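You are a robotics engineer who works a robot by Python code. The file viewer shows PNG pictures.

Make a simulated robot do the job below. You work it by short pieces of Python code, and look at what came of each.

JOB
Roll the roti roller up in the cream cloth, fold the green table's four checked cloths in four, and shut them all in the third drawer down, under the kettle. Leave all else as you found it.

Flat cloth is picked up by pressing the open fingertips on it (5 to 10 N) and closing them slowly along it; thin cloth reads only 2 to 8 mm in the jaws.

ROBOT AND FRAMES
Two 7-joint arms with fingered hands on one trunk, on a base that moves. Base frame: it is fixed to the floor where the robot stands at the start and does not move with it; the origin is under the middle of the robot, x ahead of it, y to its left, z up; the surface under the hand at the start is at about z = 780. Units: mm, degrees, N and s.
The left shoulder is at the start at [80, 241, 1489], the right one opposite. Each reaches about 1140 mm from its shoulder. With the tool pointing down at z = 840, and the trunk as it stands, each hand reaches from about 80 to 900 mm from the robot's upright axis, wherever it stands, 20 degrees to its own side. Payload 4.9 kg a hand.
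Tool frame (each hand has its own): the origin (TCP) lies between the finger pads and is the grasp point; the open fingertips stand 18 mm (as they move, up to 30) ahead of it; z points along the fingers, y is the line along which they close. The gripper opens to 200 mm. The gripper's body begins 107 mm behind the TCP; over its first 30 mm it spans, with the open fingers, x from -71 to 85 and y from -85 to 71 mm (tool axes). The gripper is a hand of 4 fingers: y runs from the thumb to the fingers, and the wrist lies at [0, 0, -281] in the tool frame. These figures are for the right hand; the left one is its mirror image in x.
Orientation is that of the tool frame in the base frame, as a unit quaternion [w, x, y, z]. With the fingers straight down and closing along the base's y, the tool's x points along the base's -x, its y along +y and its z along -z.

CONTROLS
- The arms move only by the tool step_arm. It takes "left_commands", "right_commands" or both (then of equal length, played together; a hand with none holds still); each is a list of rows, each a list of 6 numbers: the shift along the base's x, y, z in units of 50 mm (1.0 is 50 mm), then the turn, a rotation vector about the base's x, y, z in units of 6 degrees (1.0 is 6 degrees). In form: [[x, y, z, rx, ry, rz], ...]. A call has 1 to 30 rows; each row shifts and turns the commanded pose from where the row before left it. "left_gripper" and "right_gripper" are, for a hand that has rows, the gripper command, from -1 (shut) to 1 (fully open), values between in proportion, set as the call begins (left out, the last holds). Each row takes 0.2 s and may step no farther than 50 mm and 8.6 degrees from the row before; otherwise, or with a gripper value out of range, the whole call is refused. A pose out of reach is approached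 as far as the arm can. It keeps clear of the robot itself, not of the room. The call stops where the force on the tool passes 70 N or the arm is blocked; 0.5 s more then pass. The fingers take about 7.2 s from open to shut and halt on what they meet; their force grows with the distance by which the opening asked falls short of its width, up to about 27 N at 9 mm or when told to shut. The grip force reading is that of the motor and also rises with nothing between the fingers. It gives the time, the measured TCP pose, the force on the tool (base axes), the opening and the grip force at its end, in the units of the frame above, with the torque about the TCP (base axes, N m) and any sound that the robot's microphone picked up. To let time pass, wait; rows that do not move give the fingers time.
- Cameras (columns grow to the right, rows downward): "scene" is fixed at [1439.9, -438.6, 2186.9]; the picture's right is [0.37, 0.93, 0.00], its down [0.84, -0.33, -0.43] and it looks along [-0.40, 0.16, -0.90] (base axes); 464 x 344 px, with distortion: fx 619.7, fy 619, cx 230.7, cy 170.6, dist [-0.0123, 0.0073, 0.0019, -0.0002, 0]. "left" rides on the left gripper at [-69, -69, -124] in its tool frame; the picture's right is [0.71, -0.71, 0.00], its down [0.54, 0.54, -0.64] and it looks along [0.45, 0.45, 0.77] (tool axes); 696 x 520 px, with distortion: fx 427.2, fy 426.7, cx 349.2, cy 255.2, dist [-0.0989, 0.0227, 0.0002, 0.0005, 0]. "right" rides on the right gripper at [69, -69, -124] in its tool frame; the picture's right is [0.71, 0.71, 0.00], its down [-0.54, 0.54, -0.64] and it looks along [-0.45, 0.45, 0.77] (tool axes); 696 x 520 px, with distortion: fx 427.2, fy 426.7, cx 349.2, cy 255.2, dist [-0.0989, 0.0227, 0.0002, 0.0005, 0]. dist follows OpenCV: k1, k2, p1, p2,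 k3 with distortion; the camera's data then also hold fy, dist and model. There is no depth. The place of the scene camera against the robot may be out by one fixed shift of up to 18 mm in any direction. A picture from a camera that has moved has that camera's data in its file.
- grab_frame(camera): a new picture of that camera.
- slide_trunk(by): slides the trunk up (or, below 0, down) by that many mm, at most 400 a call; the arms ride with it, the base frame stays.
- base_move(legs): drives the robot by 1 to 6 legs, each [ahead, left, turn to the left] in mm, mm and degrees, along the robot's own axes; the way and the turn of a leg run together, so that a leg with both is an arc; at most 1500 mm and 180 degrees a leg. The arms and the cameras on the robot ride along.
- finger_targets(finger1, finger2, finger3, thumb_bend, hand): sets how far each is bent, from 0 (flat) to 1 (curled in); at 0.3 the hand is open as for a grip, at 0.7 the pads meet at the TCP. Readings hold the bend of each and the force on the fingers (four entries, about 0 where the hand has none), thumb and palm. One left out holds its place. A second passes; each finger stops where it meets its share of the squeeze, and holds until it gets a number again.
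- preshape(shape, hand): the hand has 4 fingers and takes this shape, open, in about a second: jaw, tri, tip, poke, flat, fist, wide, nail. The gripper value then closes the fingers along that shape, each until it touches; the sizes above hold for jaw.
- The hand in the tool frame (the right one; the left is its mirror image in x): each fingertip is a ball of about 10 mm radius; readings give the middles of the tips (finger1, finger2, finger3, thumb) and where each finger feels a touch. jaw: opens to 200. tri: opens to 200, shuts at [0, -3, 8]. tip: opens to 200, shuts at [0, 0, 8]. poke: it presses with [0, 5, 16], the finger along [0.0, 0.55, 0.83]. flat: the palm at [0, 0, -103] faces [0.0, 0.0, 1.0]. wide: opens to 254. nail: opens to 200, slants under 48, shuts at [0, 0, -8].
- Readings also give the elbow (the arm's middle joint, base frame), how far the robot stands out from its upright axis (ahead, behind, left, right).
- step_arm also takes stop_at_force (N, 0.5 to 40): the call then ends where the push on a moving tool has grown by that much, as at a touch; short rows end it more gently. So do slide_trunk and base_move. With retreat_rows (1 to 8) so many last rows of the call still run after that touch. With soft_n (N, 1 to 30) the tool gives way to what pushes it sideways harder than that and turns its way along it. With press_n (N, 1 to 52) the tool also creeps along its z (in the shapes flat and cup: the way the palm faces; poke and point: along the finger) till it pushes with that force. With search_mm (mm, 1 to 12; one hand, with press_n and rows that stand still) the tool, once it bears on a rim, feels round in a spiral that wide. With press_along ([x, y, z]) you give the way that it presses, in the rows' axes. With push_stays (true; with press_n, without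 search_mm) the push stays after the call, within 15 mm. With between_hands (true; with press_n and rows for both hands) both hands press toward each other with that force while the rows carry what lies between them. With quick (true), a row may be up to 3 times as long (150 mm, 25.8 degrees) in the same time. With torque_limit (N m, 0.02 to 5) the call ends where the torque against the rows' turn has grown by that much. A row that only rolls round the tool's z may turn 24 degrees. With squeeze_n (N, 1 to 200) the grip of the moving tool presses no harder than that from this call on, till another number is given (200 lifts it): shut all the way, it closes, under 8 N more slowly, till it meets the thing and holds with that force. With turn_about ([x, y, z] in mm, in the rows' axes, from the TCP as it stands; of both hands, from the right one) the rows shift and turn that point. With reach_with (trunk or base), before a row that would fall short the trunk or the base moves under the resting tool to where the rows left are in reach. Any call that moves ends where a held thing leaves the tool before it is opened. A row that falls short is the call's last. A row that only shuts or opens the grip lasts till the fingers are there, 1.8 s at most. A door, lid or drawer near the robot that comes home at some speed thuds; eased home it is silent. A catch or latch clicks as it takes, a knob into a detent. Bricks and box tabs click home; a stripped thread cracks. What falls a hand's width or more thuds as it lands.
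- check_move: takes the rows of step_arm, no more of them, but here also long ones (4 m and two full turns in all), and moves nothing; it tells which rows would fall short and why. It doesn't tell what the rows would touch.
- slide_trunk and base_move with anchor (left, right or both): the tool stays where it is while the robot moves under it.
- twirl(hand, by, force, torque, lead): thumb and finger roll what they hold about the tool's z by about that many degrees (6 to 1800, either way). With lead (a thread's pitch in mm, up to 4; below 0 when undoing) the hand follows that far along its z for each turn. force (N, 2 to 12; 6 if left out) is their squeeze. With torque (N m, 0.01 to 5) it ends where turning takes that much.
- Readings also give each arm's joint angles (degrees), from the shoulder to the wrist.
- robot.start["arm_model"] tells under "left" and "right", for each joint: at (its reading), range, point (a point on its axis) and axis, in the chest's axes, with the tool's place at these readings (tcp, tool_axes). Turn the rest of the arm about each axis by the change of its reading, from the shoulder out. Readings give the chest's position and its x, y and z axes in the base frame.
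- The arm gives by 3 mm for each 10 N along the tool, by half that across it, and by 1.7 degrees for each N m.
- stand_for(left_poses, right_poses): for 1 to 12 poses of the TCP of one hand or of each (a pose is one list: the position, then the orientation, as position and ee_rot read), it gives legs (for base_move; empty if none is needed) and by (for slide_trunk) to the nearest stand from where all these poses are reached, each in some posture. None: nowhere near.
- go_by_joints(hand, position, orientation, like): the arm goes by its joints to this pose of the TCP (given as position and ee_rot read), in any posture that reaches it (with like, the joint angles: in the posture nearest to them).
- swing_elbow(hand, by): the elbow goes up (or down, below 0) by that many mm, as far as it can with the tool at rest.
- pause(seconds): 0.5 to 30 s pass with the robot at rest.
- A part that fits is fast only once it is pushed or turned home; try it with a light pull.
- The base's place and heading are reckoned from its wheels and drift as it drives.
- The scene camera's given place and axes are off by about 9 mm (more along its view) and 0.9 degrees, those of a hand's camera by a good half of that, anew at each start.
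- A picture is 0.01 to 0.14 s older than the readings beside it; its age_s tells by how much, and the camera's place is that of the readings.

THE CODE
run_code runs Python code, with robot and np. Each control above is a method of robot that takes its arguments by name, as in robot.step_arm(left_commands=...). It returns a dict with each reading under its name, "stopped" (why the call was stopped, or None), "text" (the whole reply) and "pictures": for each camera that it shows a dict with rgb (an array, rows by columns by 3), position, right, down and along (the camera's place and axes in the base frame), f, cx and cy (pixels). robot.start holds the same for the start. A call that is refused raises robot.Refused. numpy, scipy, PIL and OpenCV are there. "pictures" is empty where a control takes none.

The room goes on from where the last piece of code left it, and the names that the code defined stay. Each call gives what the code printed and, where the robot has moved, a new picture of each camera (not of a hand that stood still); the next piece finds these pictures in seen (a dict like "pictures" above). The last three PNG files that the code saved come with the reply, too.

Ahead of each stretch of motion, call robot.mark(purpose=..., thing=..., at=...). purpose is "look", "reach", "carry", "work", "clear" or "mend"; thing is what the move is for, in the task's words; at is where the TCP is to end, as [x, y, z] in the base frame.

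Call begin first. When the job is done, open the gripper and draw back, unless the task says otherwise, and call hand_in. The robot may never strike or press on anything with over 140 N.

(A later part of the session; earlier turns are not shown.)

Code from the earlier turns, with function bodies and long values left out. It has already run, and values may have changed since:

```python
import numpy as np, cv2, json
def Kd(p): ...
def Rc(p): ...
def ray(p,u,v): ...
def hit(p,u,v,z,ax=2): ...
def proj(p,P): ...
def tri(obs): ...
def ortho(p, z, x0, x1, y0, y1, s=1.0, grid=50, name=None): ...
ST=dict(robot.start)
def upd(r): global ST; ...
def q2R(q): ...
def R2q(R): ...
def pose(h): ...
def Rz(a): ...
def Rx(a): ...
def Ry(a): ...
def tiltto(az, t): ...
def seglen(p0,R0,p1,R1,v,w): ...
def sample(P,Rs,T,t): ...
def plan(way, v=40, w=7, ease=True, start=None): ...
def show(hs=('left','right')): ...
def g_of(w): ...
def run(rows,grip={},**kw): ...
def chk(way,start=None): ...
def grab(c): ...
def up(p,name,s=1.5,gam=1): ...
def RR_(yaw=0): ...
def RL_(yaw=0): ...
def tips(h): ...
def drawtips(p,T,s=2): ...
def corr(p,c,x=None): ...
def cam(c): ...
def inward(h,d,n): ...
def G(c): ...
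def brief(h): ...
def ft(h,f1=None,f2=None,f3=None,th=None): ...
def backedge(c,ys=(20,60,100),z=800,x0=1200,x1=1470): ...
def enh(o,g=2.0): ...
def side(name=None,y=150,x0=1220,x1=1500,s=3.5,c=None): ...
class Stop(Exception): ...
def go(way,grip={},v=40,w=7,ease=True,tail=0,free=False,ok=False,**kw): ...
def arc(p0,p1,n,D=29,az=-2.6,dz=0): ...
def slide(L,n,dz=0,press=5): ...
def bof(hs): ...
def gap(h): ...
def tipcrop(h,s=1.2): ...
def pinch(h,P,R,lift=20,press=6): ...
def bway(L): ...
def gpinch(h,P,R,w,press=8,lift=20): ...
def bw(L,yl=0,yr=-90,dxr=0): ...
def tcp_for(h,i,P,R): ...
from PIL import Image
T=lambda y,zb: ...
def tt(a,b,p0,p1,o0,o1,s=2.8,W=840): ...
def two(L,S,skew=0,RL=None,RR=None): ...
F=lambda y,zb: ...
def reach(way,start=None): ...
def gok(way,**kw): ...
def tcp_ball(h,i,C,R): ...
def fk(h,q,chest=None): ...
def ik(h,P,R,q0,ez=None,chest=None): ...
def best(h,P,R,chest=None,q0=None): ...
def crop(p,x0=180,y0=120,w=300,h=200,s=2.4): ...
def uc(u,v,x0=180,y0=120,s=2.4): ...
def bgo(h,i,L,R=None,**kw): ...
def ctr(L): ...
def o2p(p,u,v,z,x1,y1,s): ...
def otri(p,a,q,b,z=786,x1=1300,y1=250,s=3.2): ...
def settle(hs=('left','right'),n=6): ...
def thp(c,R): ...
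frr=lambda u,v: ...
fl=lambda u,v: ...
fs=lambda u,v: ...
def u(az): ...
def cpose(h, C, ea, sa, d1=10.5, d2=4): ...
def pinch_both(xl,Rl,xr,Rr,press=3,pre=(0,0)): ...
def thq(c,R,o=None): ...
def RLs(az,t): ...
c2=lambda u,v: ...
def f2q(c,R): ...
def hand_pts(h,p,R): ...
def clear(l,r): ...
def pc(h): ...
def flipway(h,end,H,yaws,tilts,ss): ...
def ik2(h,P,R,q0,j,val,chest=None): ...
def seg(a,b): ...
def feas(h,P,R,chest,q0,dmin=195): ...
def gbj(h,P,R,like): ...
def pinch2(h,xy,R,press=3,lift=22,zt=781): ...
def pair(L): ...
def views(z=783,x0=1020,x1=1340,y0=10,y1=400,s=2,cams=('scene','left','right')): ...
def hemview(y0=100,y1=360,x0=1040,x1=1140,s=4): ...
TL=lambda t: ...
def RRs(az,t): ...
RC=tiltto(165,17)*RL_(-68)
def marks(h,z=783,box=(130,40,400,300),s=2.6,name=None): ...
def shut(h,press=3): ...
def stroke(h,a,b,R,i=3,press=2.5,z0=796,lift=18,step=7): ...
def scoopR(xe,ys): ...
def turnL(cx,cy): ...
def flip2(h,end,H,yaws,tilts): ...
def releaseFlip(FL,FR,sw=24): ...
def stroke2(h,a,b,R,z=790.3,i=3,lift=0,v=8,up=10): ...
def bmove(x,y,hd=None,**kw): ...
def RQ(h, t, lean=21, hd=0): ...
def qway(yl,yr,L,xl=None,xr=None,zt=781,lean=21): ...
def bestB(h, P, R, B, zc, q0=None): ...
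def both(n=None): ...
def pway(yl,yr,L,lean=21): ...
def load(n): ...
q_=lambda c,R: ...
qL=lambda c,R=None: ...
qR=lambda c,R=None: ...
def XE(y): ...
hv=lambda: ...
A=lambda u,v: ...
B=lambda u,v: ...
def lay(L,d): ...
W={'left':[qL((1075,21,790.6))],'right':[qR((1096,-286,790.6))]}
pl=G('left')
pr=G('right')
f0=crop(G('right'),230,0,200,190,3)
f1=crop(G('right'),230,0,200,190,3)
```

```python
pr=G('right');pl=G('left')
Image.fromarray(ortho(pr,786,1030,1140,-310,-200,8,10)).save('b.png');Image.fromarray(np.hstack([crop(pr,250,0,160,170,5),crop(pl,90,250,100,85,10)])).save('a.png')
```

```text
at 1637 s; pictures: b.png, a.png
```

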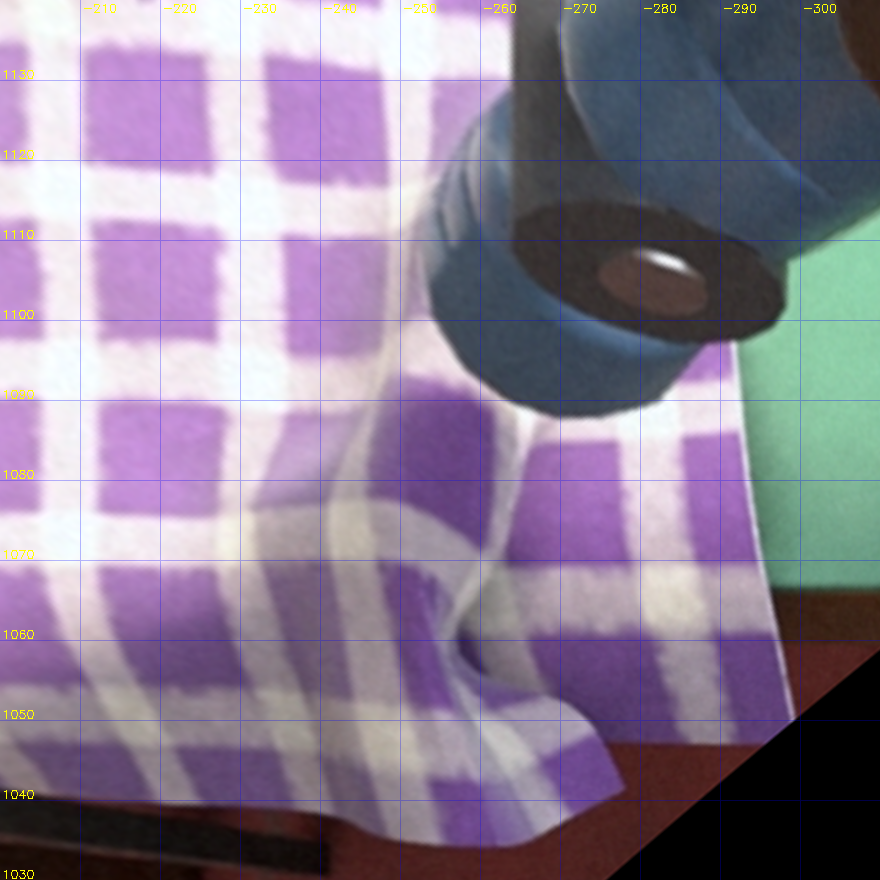

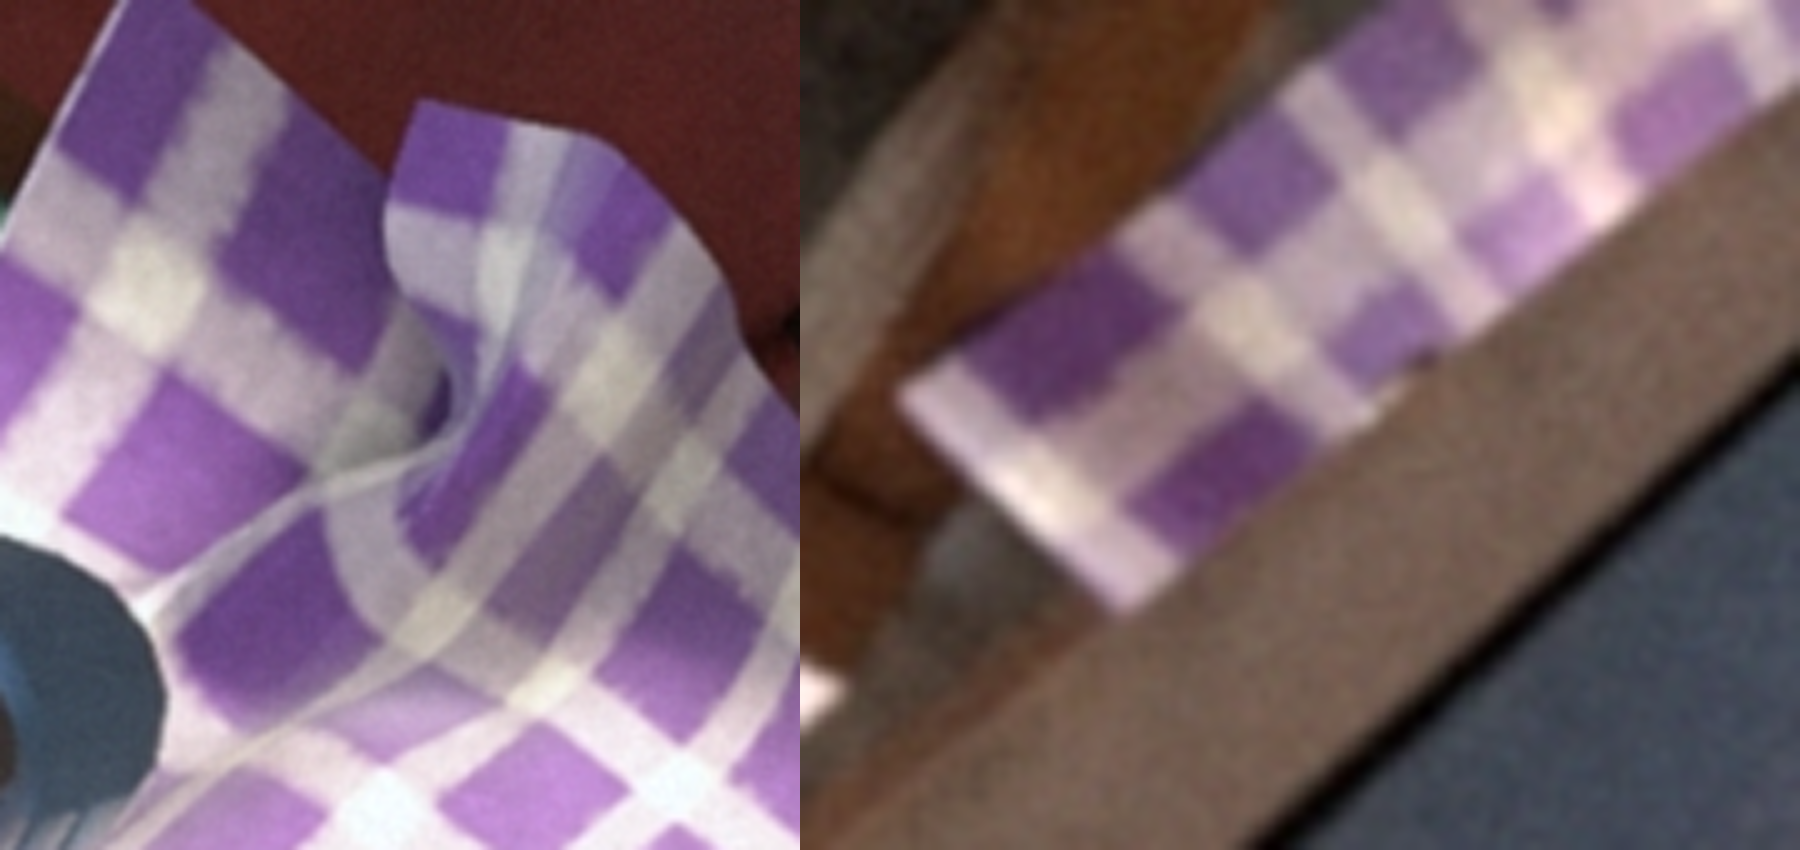

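```python
robot.mark(purpose='work',thing='purple checked cloth',at=[1086,-238,812])
gok({'right':[qR((1079,-256,812)),qR((1079,-252,800)),qR((1079,-252,791.5))]},v=10);brief('right');f0=crop(G('right'),230,0,200,190,3)
gok({'right':[qR((1085,-279,791.2))]},v=6);brief('right');print(tips('right')[3]);f1=crop(G('right'),230,0,200,190,3)
robot.mark(purpose='clear',thing='purple checked cloth',at=[1075,-250,845])
gok({'left':[qL((1080,23,801)),qL((1090,10,830))],'right':[qR((1085,-276,802)),qR((1080,-290,826))]},v=12)
pl=G('left');pr=G('right')
Image.fromarray(np.hstack([f0,f1,crop(pr,230,0,200,190,3)])).save('a.png')
Image.fromarray(np.hstack([ortho(pl,786,1030,1140,-60,40,8,10),ortho(pr,786,1030,1140,-310,-210,8,10)])).save('b.png')
```

```text
right 1638.9 [1079.5, -212.2, 814.3] F [-2.4, -1.9, 2.3] w 132.8 g 0.0 b [0.03, 0.68, 1.0, 0.56] tips [[140.5, -10.1], [15.2, 7.5], [25.5, -56.4], [-43.3, 7.7]] 
right 1640.6 [1084.8, -238.1, 812.2] F [-2.7, 4.1, 3.1] w 131.0 g 0.1 b [0.03, 0.68, 1.0, 0.57] tips [[140.5, -10.1], [15.2, 7.5], [25.5, -56.4], [-39.0, 6.4]] 
[1085.  -272.5  792.8]
at 1642 s; pictures: scene, left, a.png, b.png
```

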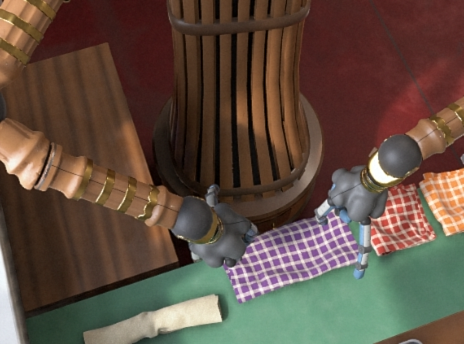

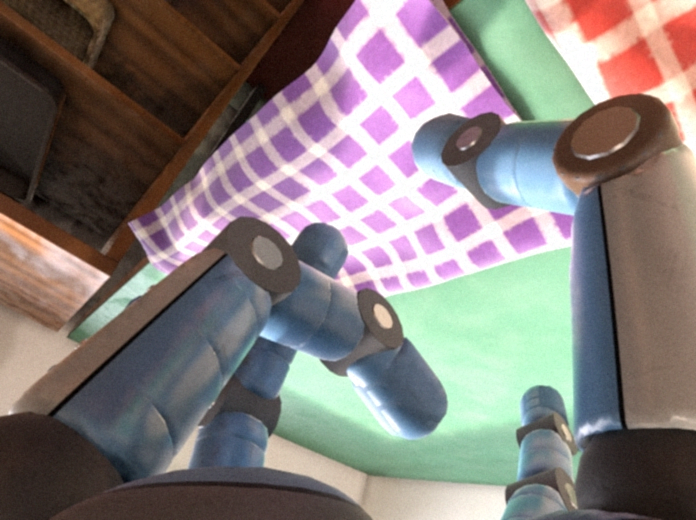

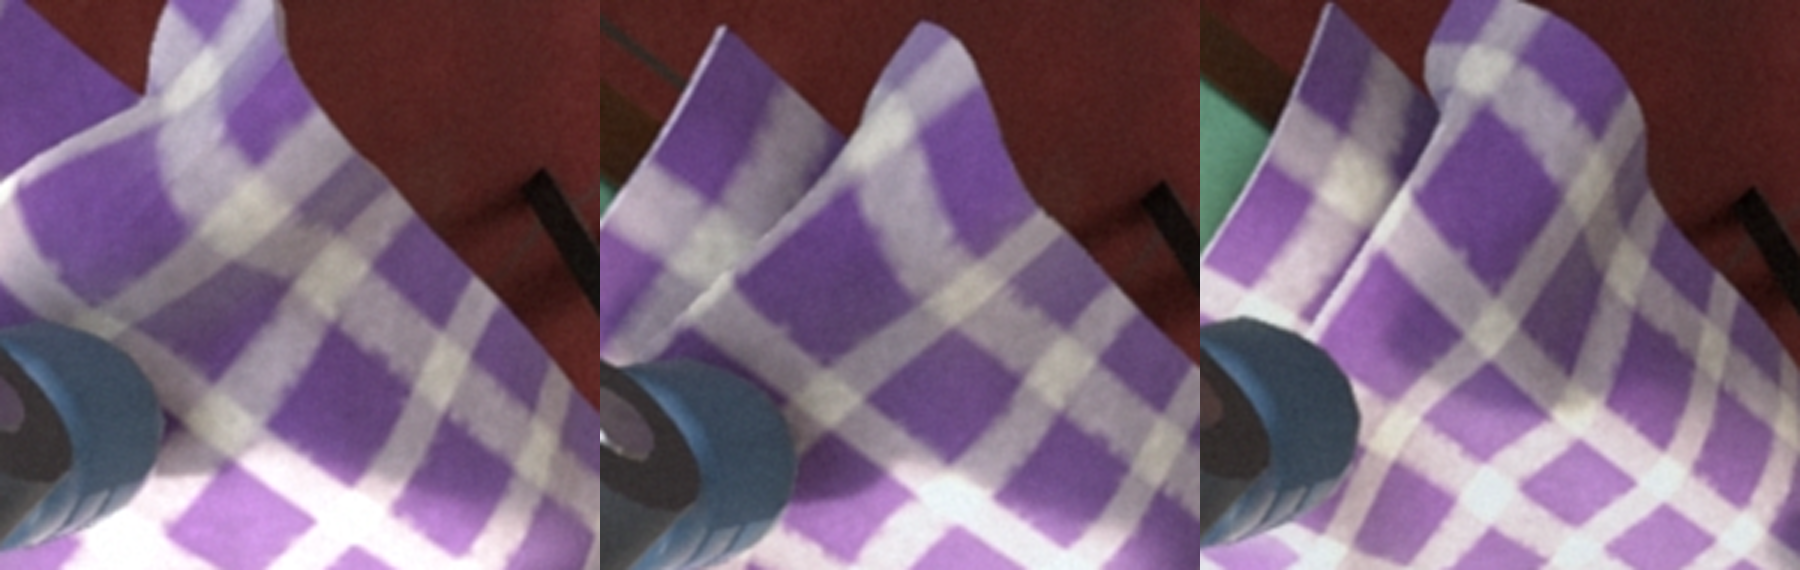

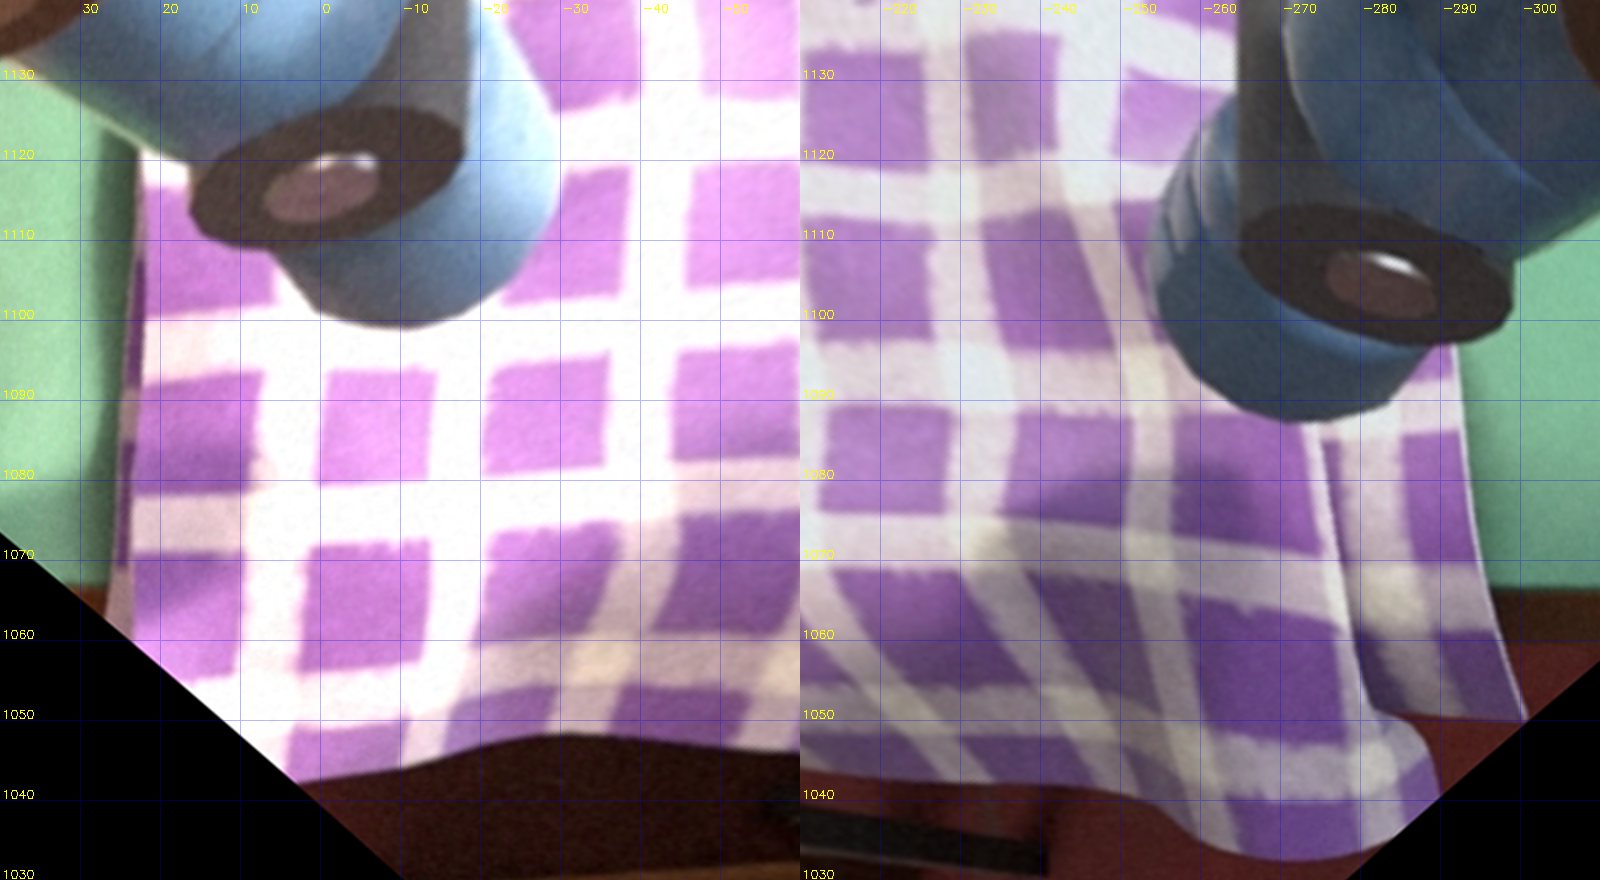

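```python
xe,ys=1066.5,-272
cx,cy=1197,-276
robot.mark(purpose='reach',thing='purple checked cloth',at=[1085,-258,800])
ft('right',None,.58,None,.625);ft('left',None,.68,None,.625)
W={'right':[thq((xe-38,ys-5,822),RRs(-55,24)),thq((xe-52,ys-7,790),RRs(-25,42)),thq((xe-42,ys-4,759),RRs(-25,48))],
   'left':[((1180,-100,880),tiltto(170,8)*RL_(-35)),f2q((cx+40,cy+28,855),RC),f2q((cx+24,cy-1,814),RC)]}
gok(W,v=21,w=7);brief('left');brief('right');print(ST['right_elbow'],ST['left_joint angles'],ST['right_joint angles'])
pl=G('left');pr=G('right')
Image.fromarray(ortho(pl,790,cx-80,cx+70,cy-70,cy+80,5,10)).save('l.png');Image.fromarray(crop(pr,200,60,s=3)).save('r.png')
```

```text
right 1643.3 [1081.2, -251.9, 847.1] F [-1.6, -0.2, -0.6] w 128.9 g 0.0 b [0.03, 0.6, 1.0, 0.62] tips [[140.5, -10.1], [34.7, 7.9], [25.5, -56.4], [-28.2, 8.6]] 
left 1644.6 [1090.4, -28.3, 850.8] F [-0.9, 0.8, -2.3] w 59.0 g 0.0 b [1.0, 0.68, 0.0, 0.62] tips [[25.9, -57.2], [15.0, 8.1], [139.1, -10.5], [-28.0, 6.5]] 
left 1649.4 [1210.0, -271.9, 825.5] F [-1.5, -0.4, -0.8] w 58.7 g 0.0 b [1.0, 0.68, 0.0, 0.63] tips [[25.9, -57.2], [15.0, 8.1], [139.1, -10.5], [-27.1, 6.5]] 
right 1649.4 [1036.2, -270.6, 783.2] F [-0.2, -0.3, 0.1] w 129.2 g 0.0 b [0.03, 0.57, 1.0, 0.62] tips [[140.5, -10.1], [42.4, 8.1], [25.5, -56.4], [-30.1, 9.0]] 
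[533.0, -599.0, 1103.0] [-3.3, 64.4, -90.3, 43.0, 84.1, -83.3, 35.9] [93.4, 46.4, -142.5, 115.2, 4.3, -32.0, 30.0]
at 1649 s; pictures: scene, right, left, l.png, r.png
```

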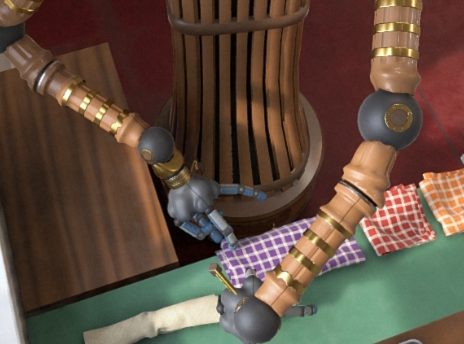

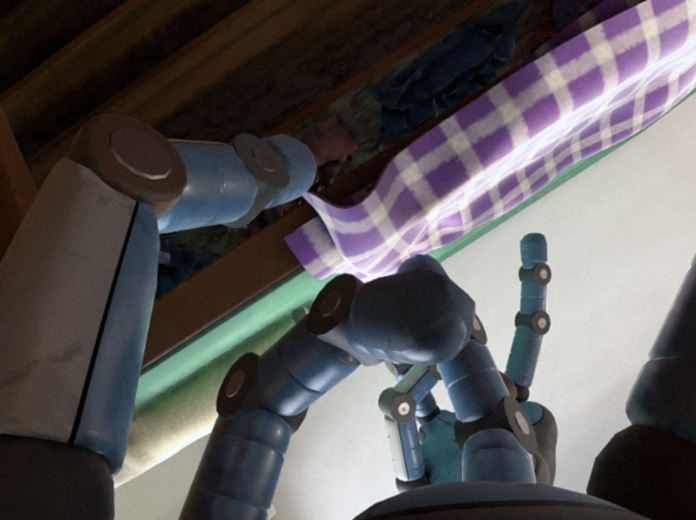

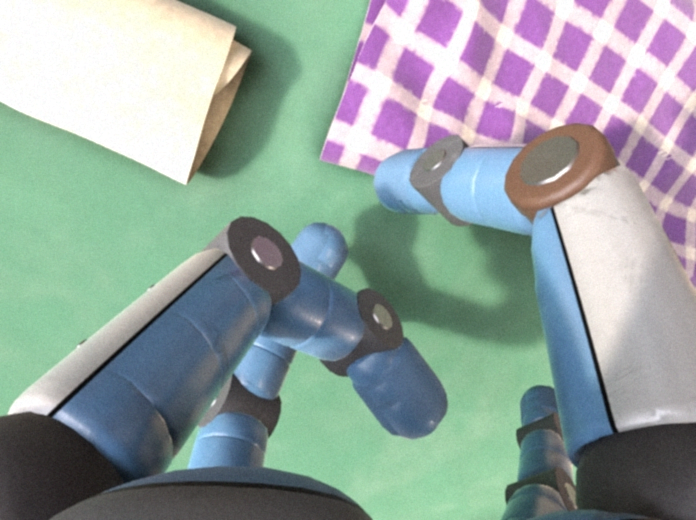

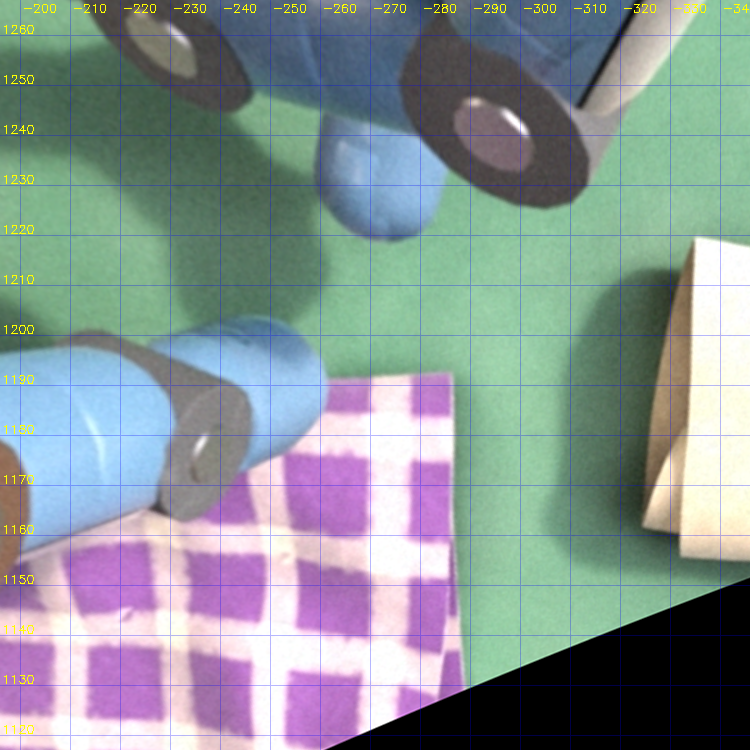

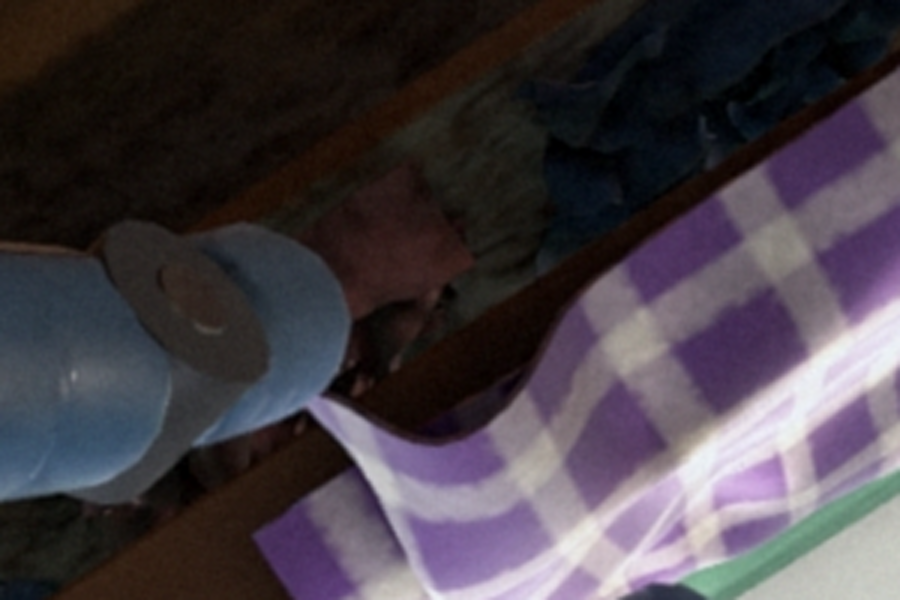

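```python
robot.mark(purpose='work',thing='purple checked cloth',at=[1088,-258,801])
fr=[]
gok({'right':[thq((xe-26,ys-2,757),RRs(-25,50)),thq((xe-10.6,ys,760),RRs(-25,50)),thq((xe-10.3,ys,781),RRs(-27,43))]},v=7,w=4);brief('right');fr.append(crop(G('right'),200,110))
ft('right',None,.68,None,.625)
gok({'right':[thq((xe-9,ys+.5,786),RRs(-30,36)),thq((xe-5.7,ys+2,790),RRs(-33,30)),thq((xe-2.7,ys+3.5,792),RRs(-35,18)),thq((xe+.5,ys+5,793),RRs(-35,3))]},v=7,w=5);brief('right');fr.append(crop(G('right'),200,110))
Image.fromarray(np.hstack(fr)).save('r.png')
```

```text
right 1651.7 [1070.0, -265.1, 804.1] F [-2.4, -1.3, -1.2] w 129.2 g 0.0 b [0.03, 0.57, 1.0, 0.62] tips [[140.5, -10.1], [42.4, 8.1], [25.5, -56.4], [-30.1, 9.0]] 
right 1653.0 [1070.1, -264.7, 804.3] F [-1.3, -0.8, -1.8] w 129.2 g 0.1 b [0.03, 0.66, 1.0, 0.62] tips [[140.5, -10.1], [18.8, 10.5], [25.5, -56.4], [-30.1, 9.0]] 
right 1655.7 [1088.9, -252.4, 800.8] F [-2.3, -0.9, -0.6] w 129.2 g 0.2 b [0.03, 0.68, 1.0, 0.63] tips [[140.5, -10.1], [14.7, 8.2], [25.5, -56.4], [-28.7, 8.1]]
at 1656 s; pictures: scene, right, r.png
```

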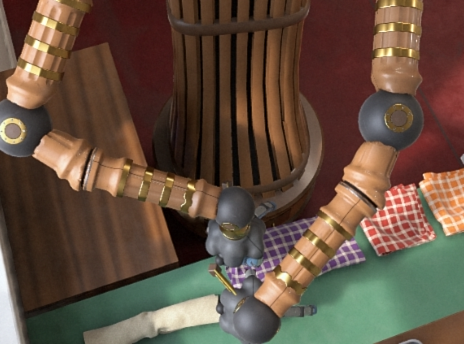

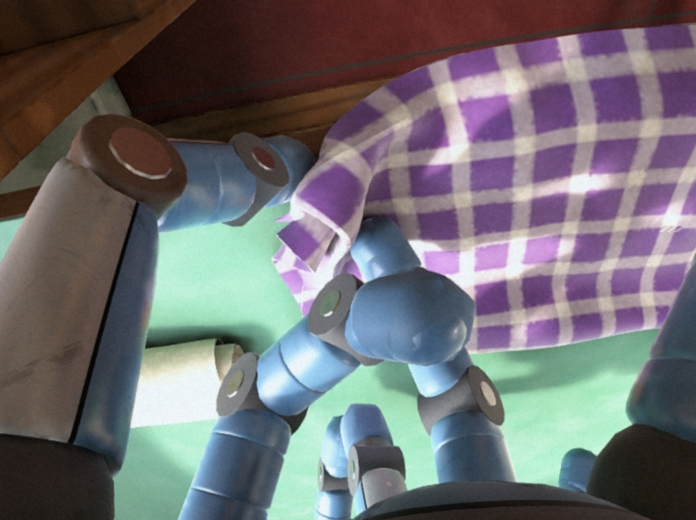

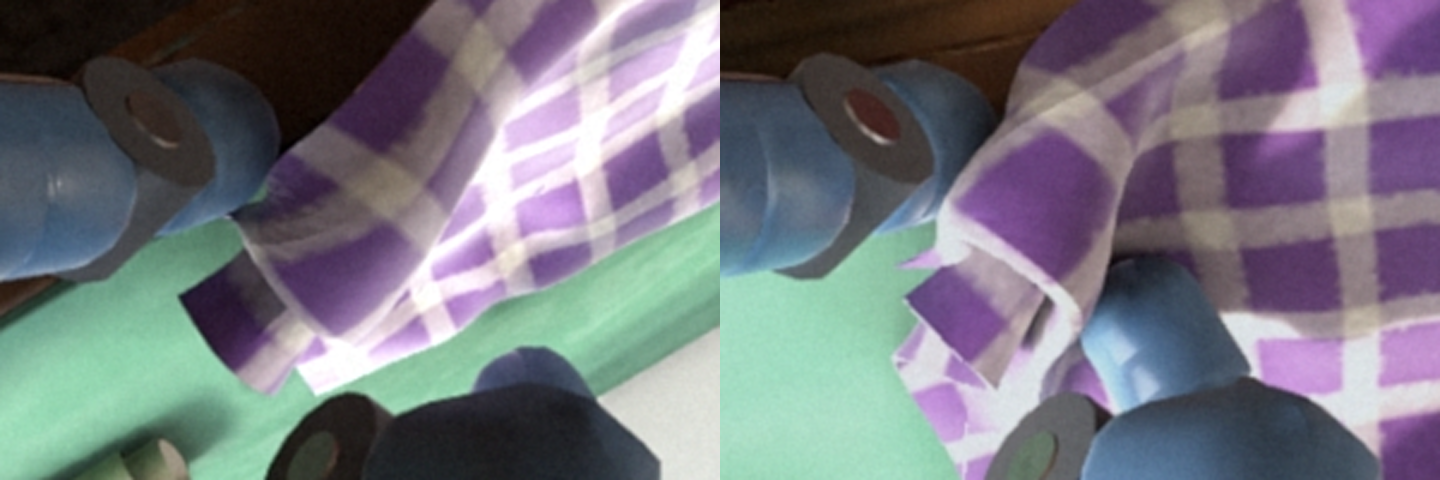

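```python
Image.fromarray(crop(G('right'),255,110,150,190,5.5)).save('r.png');pl=G('left');Image.fromarray(pl['rgb']).save('l.png');print(tips('right').round(1))
```

```text
[[1007.8 -137.7  811.4]
 [1101.3 -243.8  793.3]
 [1071.9 -233.4  857.2]
 [1065.4 -268.1  791.3]]
at 1656 s; pictures: r.png, l.png
```

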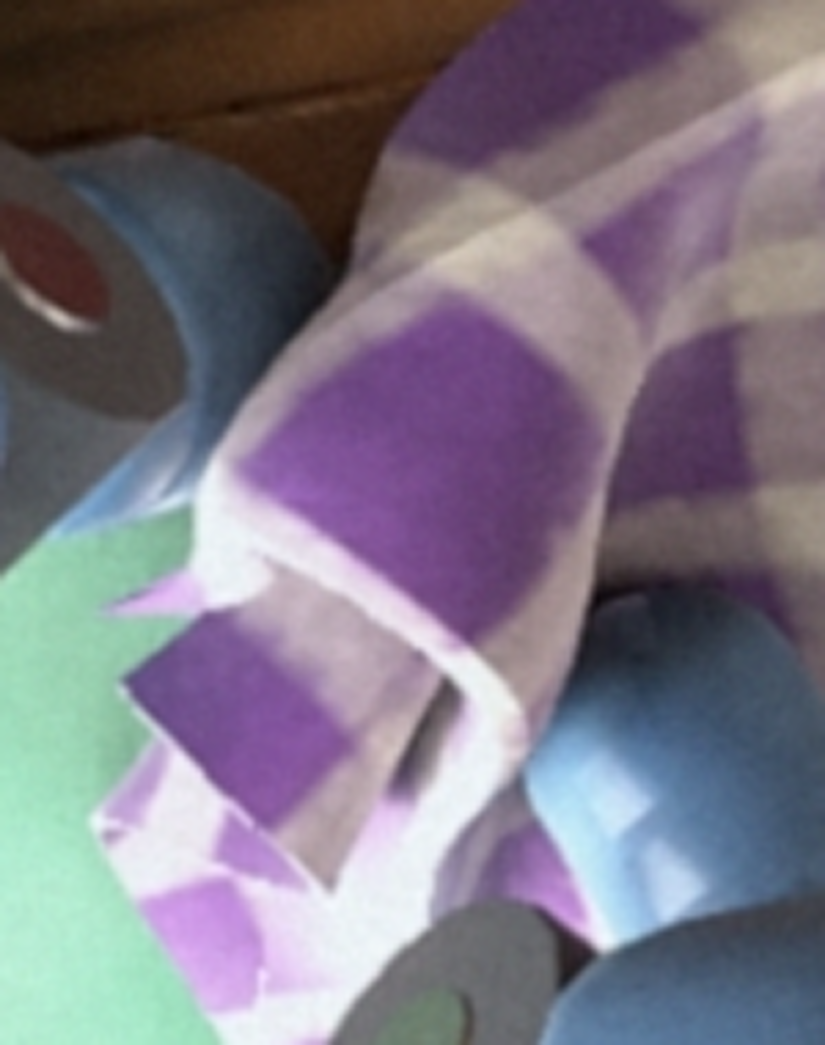

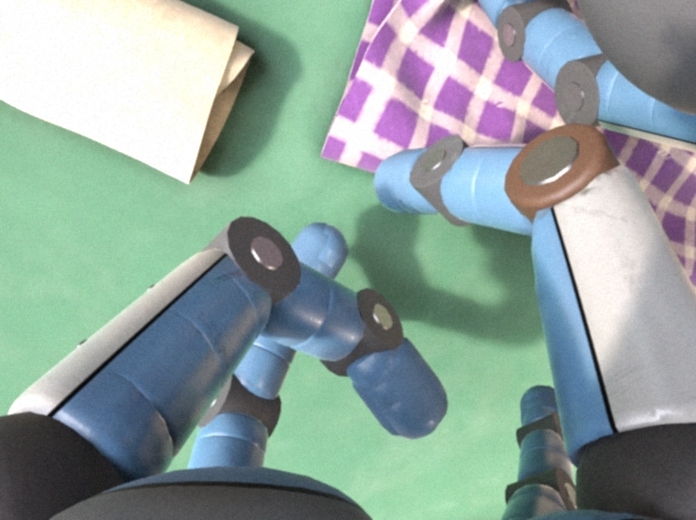

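```python
robot.mark(purpose='mend',thing='purple checked cloth',at=[1088,-258,801])
gok({'right':[thq((xe-3.5,ys+3,793),RRs(-35,18)),thq((xe-7,ys+1,791),RRs(-33,30)),thq((xe-10,ys,786),RRs(-30,37)),thq((xe-10.6,ys,780),RRs(-27,44))]},v=9,w=6)
ft('right',None,.58,None,.625)
gok({'right':[thq((xe-10.8,ys,757),RRs(-25,50))]},v=9,w=6);fr=[crop(G('right'),200,110)]
gok({'right':[thq((xe-10.6,ys,781),RRs(-27,44))]},v=7,w=4);brief('right');fr.append(crop(G('right'),200,110))
Image.fromarray(np.hstack(fr)).save('r.png')
```

```text
right 1659.8 [1068.7, -265.9, 803.1] F [-0.2, -1.1, 0.5] w 128.5 g 0.1 b [0.03, 0.6, 1.0, 0.63] tips [[140.5, -10.1], [35.4, 8.3], [25.5, -56.4], [-27.7, 7.7]] 
right 1662.3 [1068.8, -265.5, 804.5] F [0.9, -0.8, -1.5] w 129.2 g 0.1 b [0.03, 0.57, 1.0, 0.62] tips [[140.5, -10.1], [41.6, 7.7], [25.5, -56.4], [-29.7, 8.8]]
at 1662 s; pictures: scene, right, r.png
```

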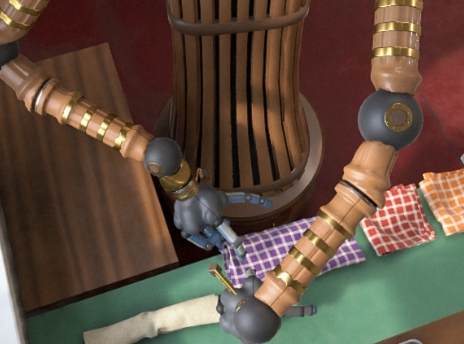

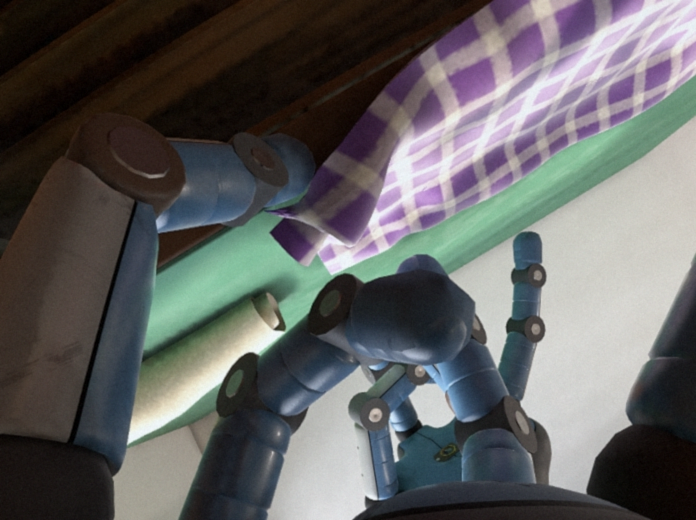

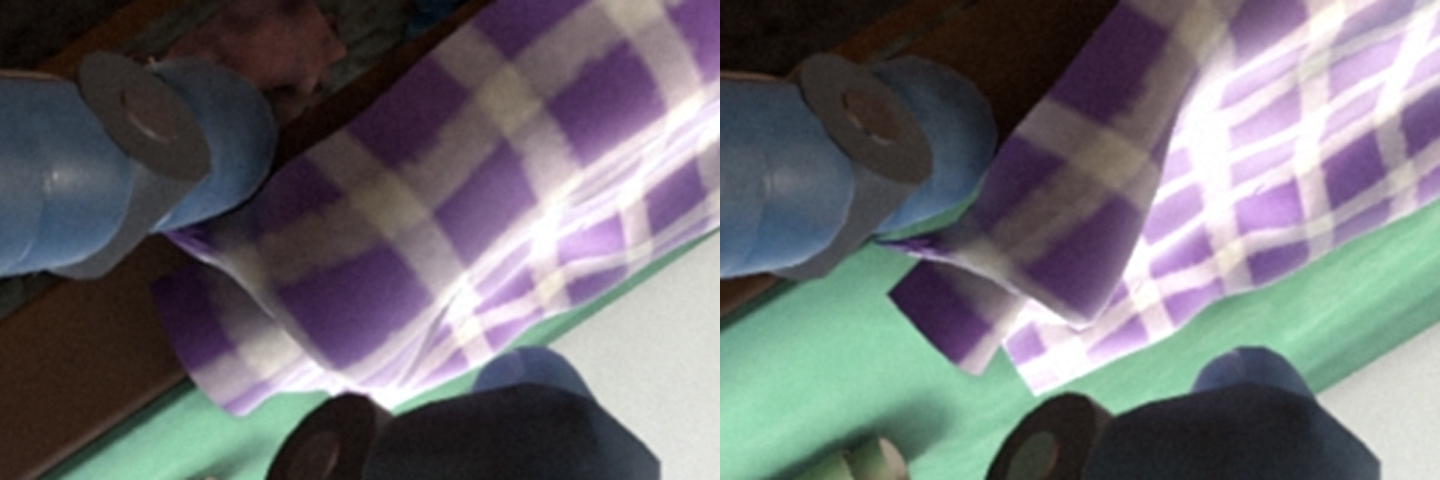

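```python
robot.mark(purpose='work',thing='purple checked cloth',at=[1088,-258,801])
ft('right',None,.68,None,.625)
gok({'right':[thq((xe-9,ys,786),RRs(-30,36)),thq((xe-5.7,ys,790),RRs(-33,30)),thq((xe-2.7,ys+.5,792.5),RRs(-35,18)),thq((xe+.5,ys+1,793.5),RRs(-35,3))]},v=7,w=5);brief('right');fr=[crop(G('right'),200,110)]
ft('right',None,.68,None,.68);ft('right',None,.77,None,.77)
c=pc('right');gok({'right':ctr([(c+[-3,0,10],tiltto(8,32)*RR_(-50))])},v=10,w=6);print('gap',gap('right'),pc('right'));fr.append(crop(G('right'),200,110))
Image.fromarray(np.hstack(fr)).save('r.png');pl=G('left');Image.fromarray(ortho(pl,790,cx-80,cx+70,cy-70,cy+80,5,10)).save('l.png')
```

```text
right 1663.6 [1069.0, -265.5, 804.2] F [0.9, -0.8, -1.5] w 129.2 g 0.0 b [0.03, 0.64, 1.0, 0.62] tips [[140.5, -10.1], [21.9, 10.9], [25.5, -56.4], [-29.7, 8.8]] 
right 1665.9 [1088.5, -255.3, 801.5] F [-0.8, -1.3, -1.0] w 128.5 g 0.1 b [0.03, 0.68, 1.0, 0.63] tips [[140.5, -10.1], [14.8, 8.2], [25.5, -56.4], [-27.2, 7.0]] 
right 1667.0 [1088.3, -255.5, 801.5] F [-0.1, -0.7, 1.3] w 126.4 g 0.1 b [0.03, 0.68, 1.0, 0.71] tips [[140.5, -10.1], [14.8, 8.2], [25.5, -56.4], [-11.0, 5.8]] 
right 1668.0 [1088.3, -255.5, 801.6] F [-0.3, -0.7, 1.5] w 125.6 g 0.0 b [0.03, 0.69, 1.0, 0.72] tips [[140.5, -10.1], [13.7, 8.0], [25.5, -56.4], [-4.3, 5.6]] 
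gap 18.159570479501987 [1090.1 -251.6  804.3]
at 1670 s; pictures: scene, right, r.png, l.png
```

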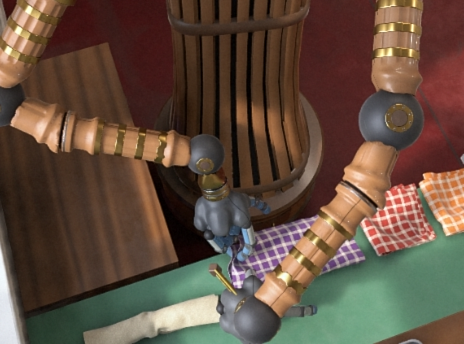

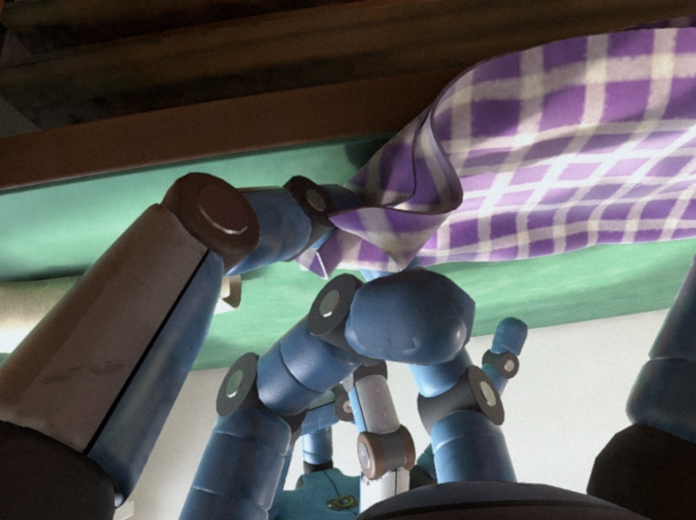

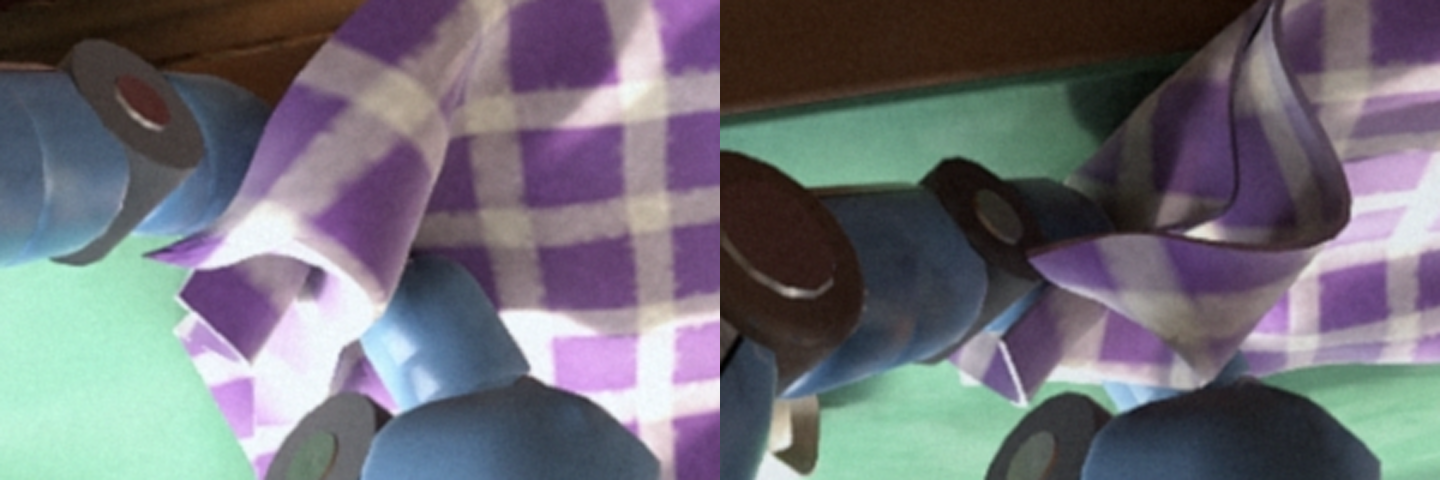

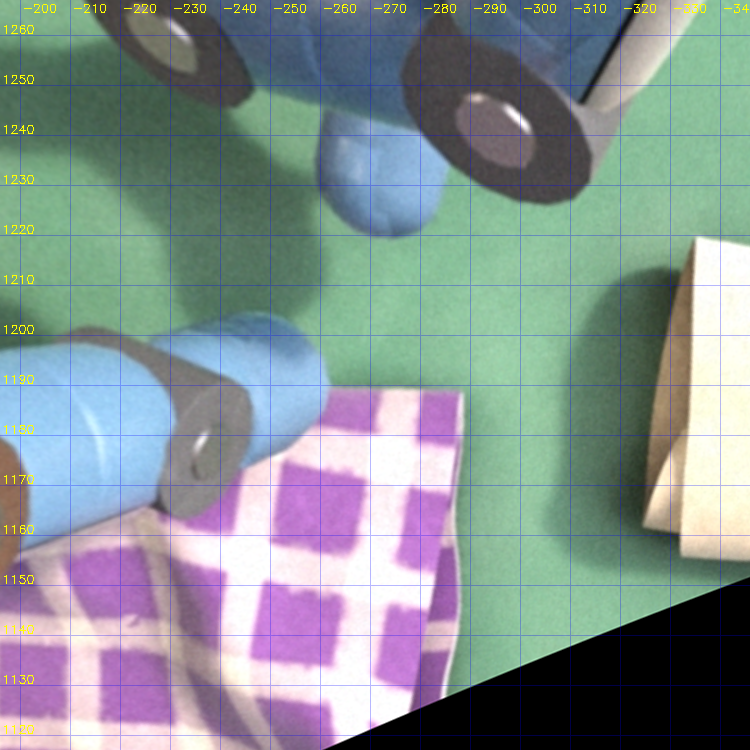

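```python
cx,cy=1190,-278
robot.mark(purpose='work',thing='purple checked cloth',at=[1166,-269,806])
fr=turnL(cx,cy)
ft('left',None,.68,None,.68);ft('left',None,.77,None,.77)
gok({'left':[(pose('left')[0]+[2,3,14],None)]},v=8);print(gap('left'),gap('right'),pc('left'),pc('right'));fr.append(crop(G('left'),200,110))
Image.fromarray(np.hstack(fr)).resize((1800,400)).save('o.png')
```

```text
left 1671.5 [1180.7, -272.6, 803.2] F [-1.4, -1.0, -0.9] w 58.7 g 0.1 b [1.0, 0.68, 0.0, 0.63] tips [[25.9, -57.2], [15.0, 8.1], [139.1, -10.5], [-27.1, 6.5]] 
(42, (np.int64(2), np.int64(1)))
left 1674.3 [1165.5, -269.8, 805.0] F [0.2, -0.8, -0.4] w 58.7 g 0.0 b [1.0, 0.68, 0.0, 0.63] tips [[25.9, -57.2], [15.0, 8.1], [139.1, -10.5], [-27.1, 6.5]] 
left 1675.4 [1165.7, -269.8, 805.2] F [0.1, -0.9, -0.7] w 54.7 g 0.1 b [1.0, 0.68, 0.0, 0.69] tips [[25.9, -57.2], [15.0, 8.1], [139.1, -10.5], [-13.1, 6.6]] 
left 1676.3 [1165.7, -269.8, 805.2] F [0.1, -0.7, -0.5] w 52.2 g 0.0 b [1.0, 0.69, 0.0, 0.71] tips [[25.9, -57.2], [13.6, 7.0], [139.1, -10.5], [-4.9, 5.1]] 
16.65472905813841 18.159570479501987 [1170.3 -268.   813.2] [1090.  -251.9  804.4]
at 1678 s; pictures: scene, left, o.png
```

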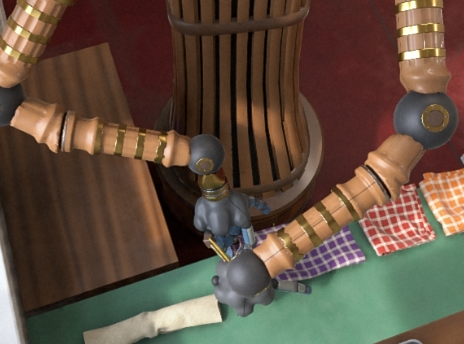

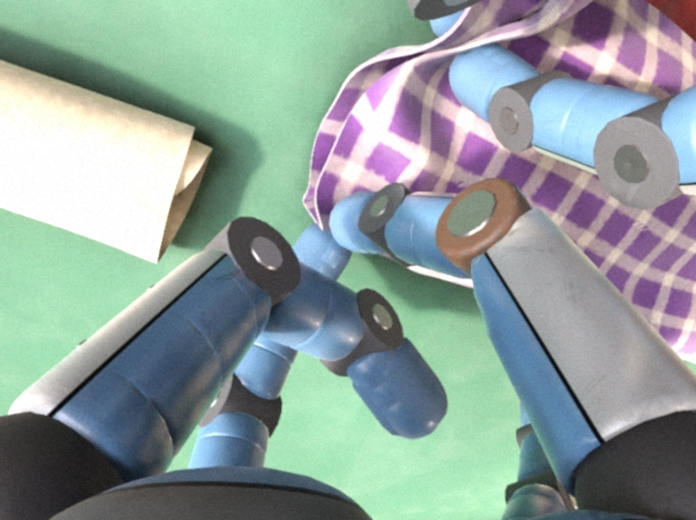

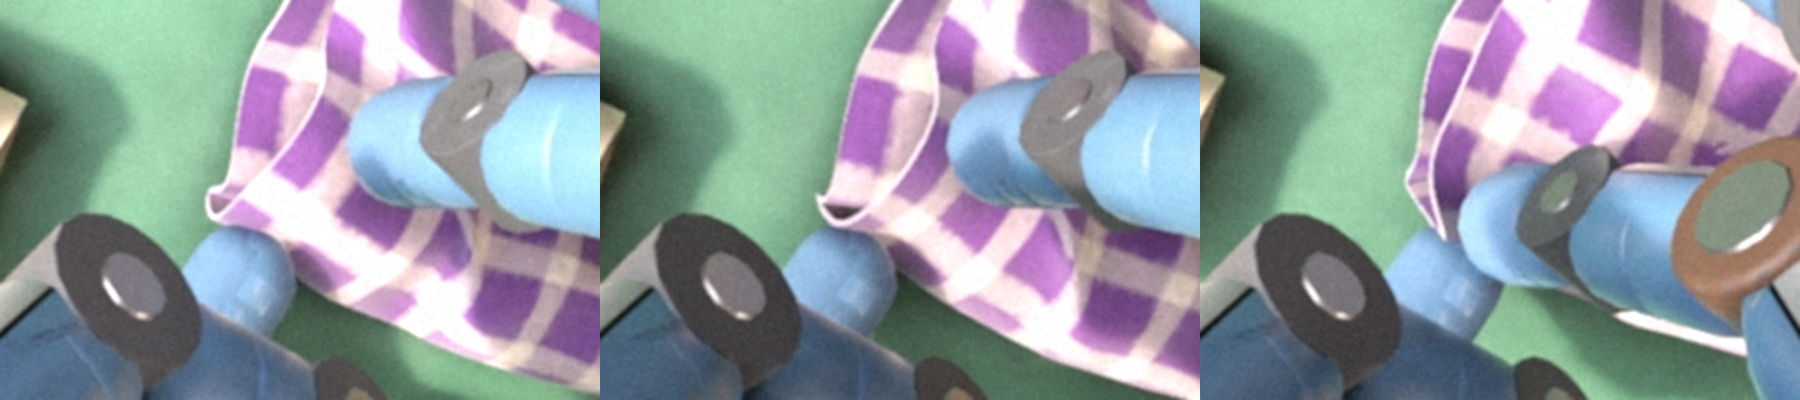

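```python
brief('left');pl=G('left');pr=G('right')
Image.fromarray(np.hstack([crop(pl,280,160,130,130,7),crop(pr,290,280,130,130,7)])).save('a.png')
```

```text
left 1677.6 [1167.0, -266.7, 819.1] F [0.0, -0.3, -1.6] w 51.8 g 0.2 b [1.0, 0.7, 0.0, 0.71] tips [[25.9, -57.2], [12.6, 6.7], [139.1, -10.5], [-3.8, 3.8]]
at 1678 s; pictures: a.png
```

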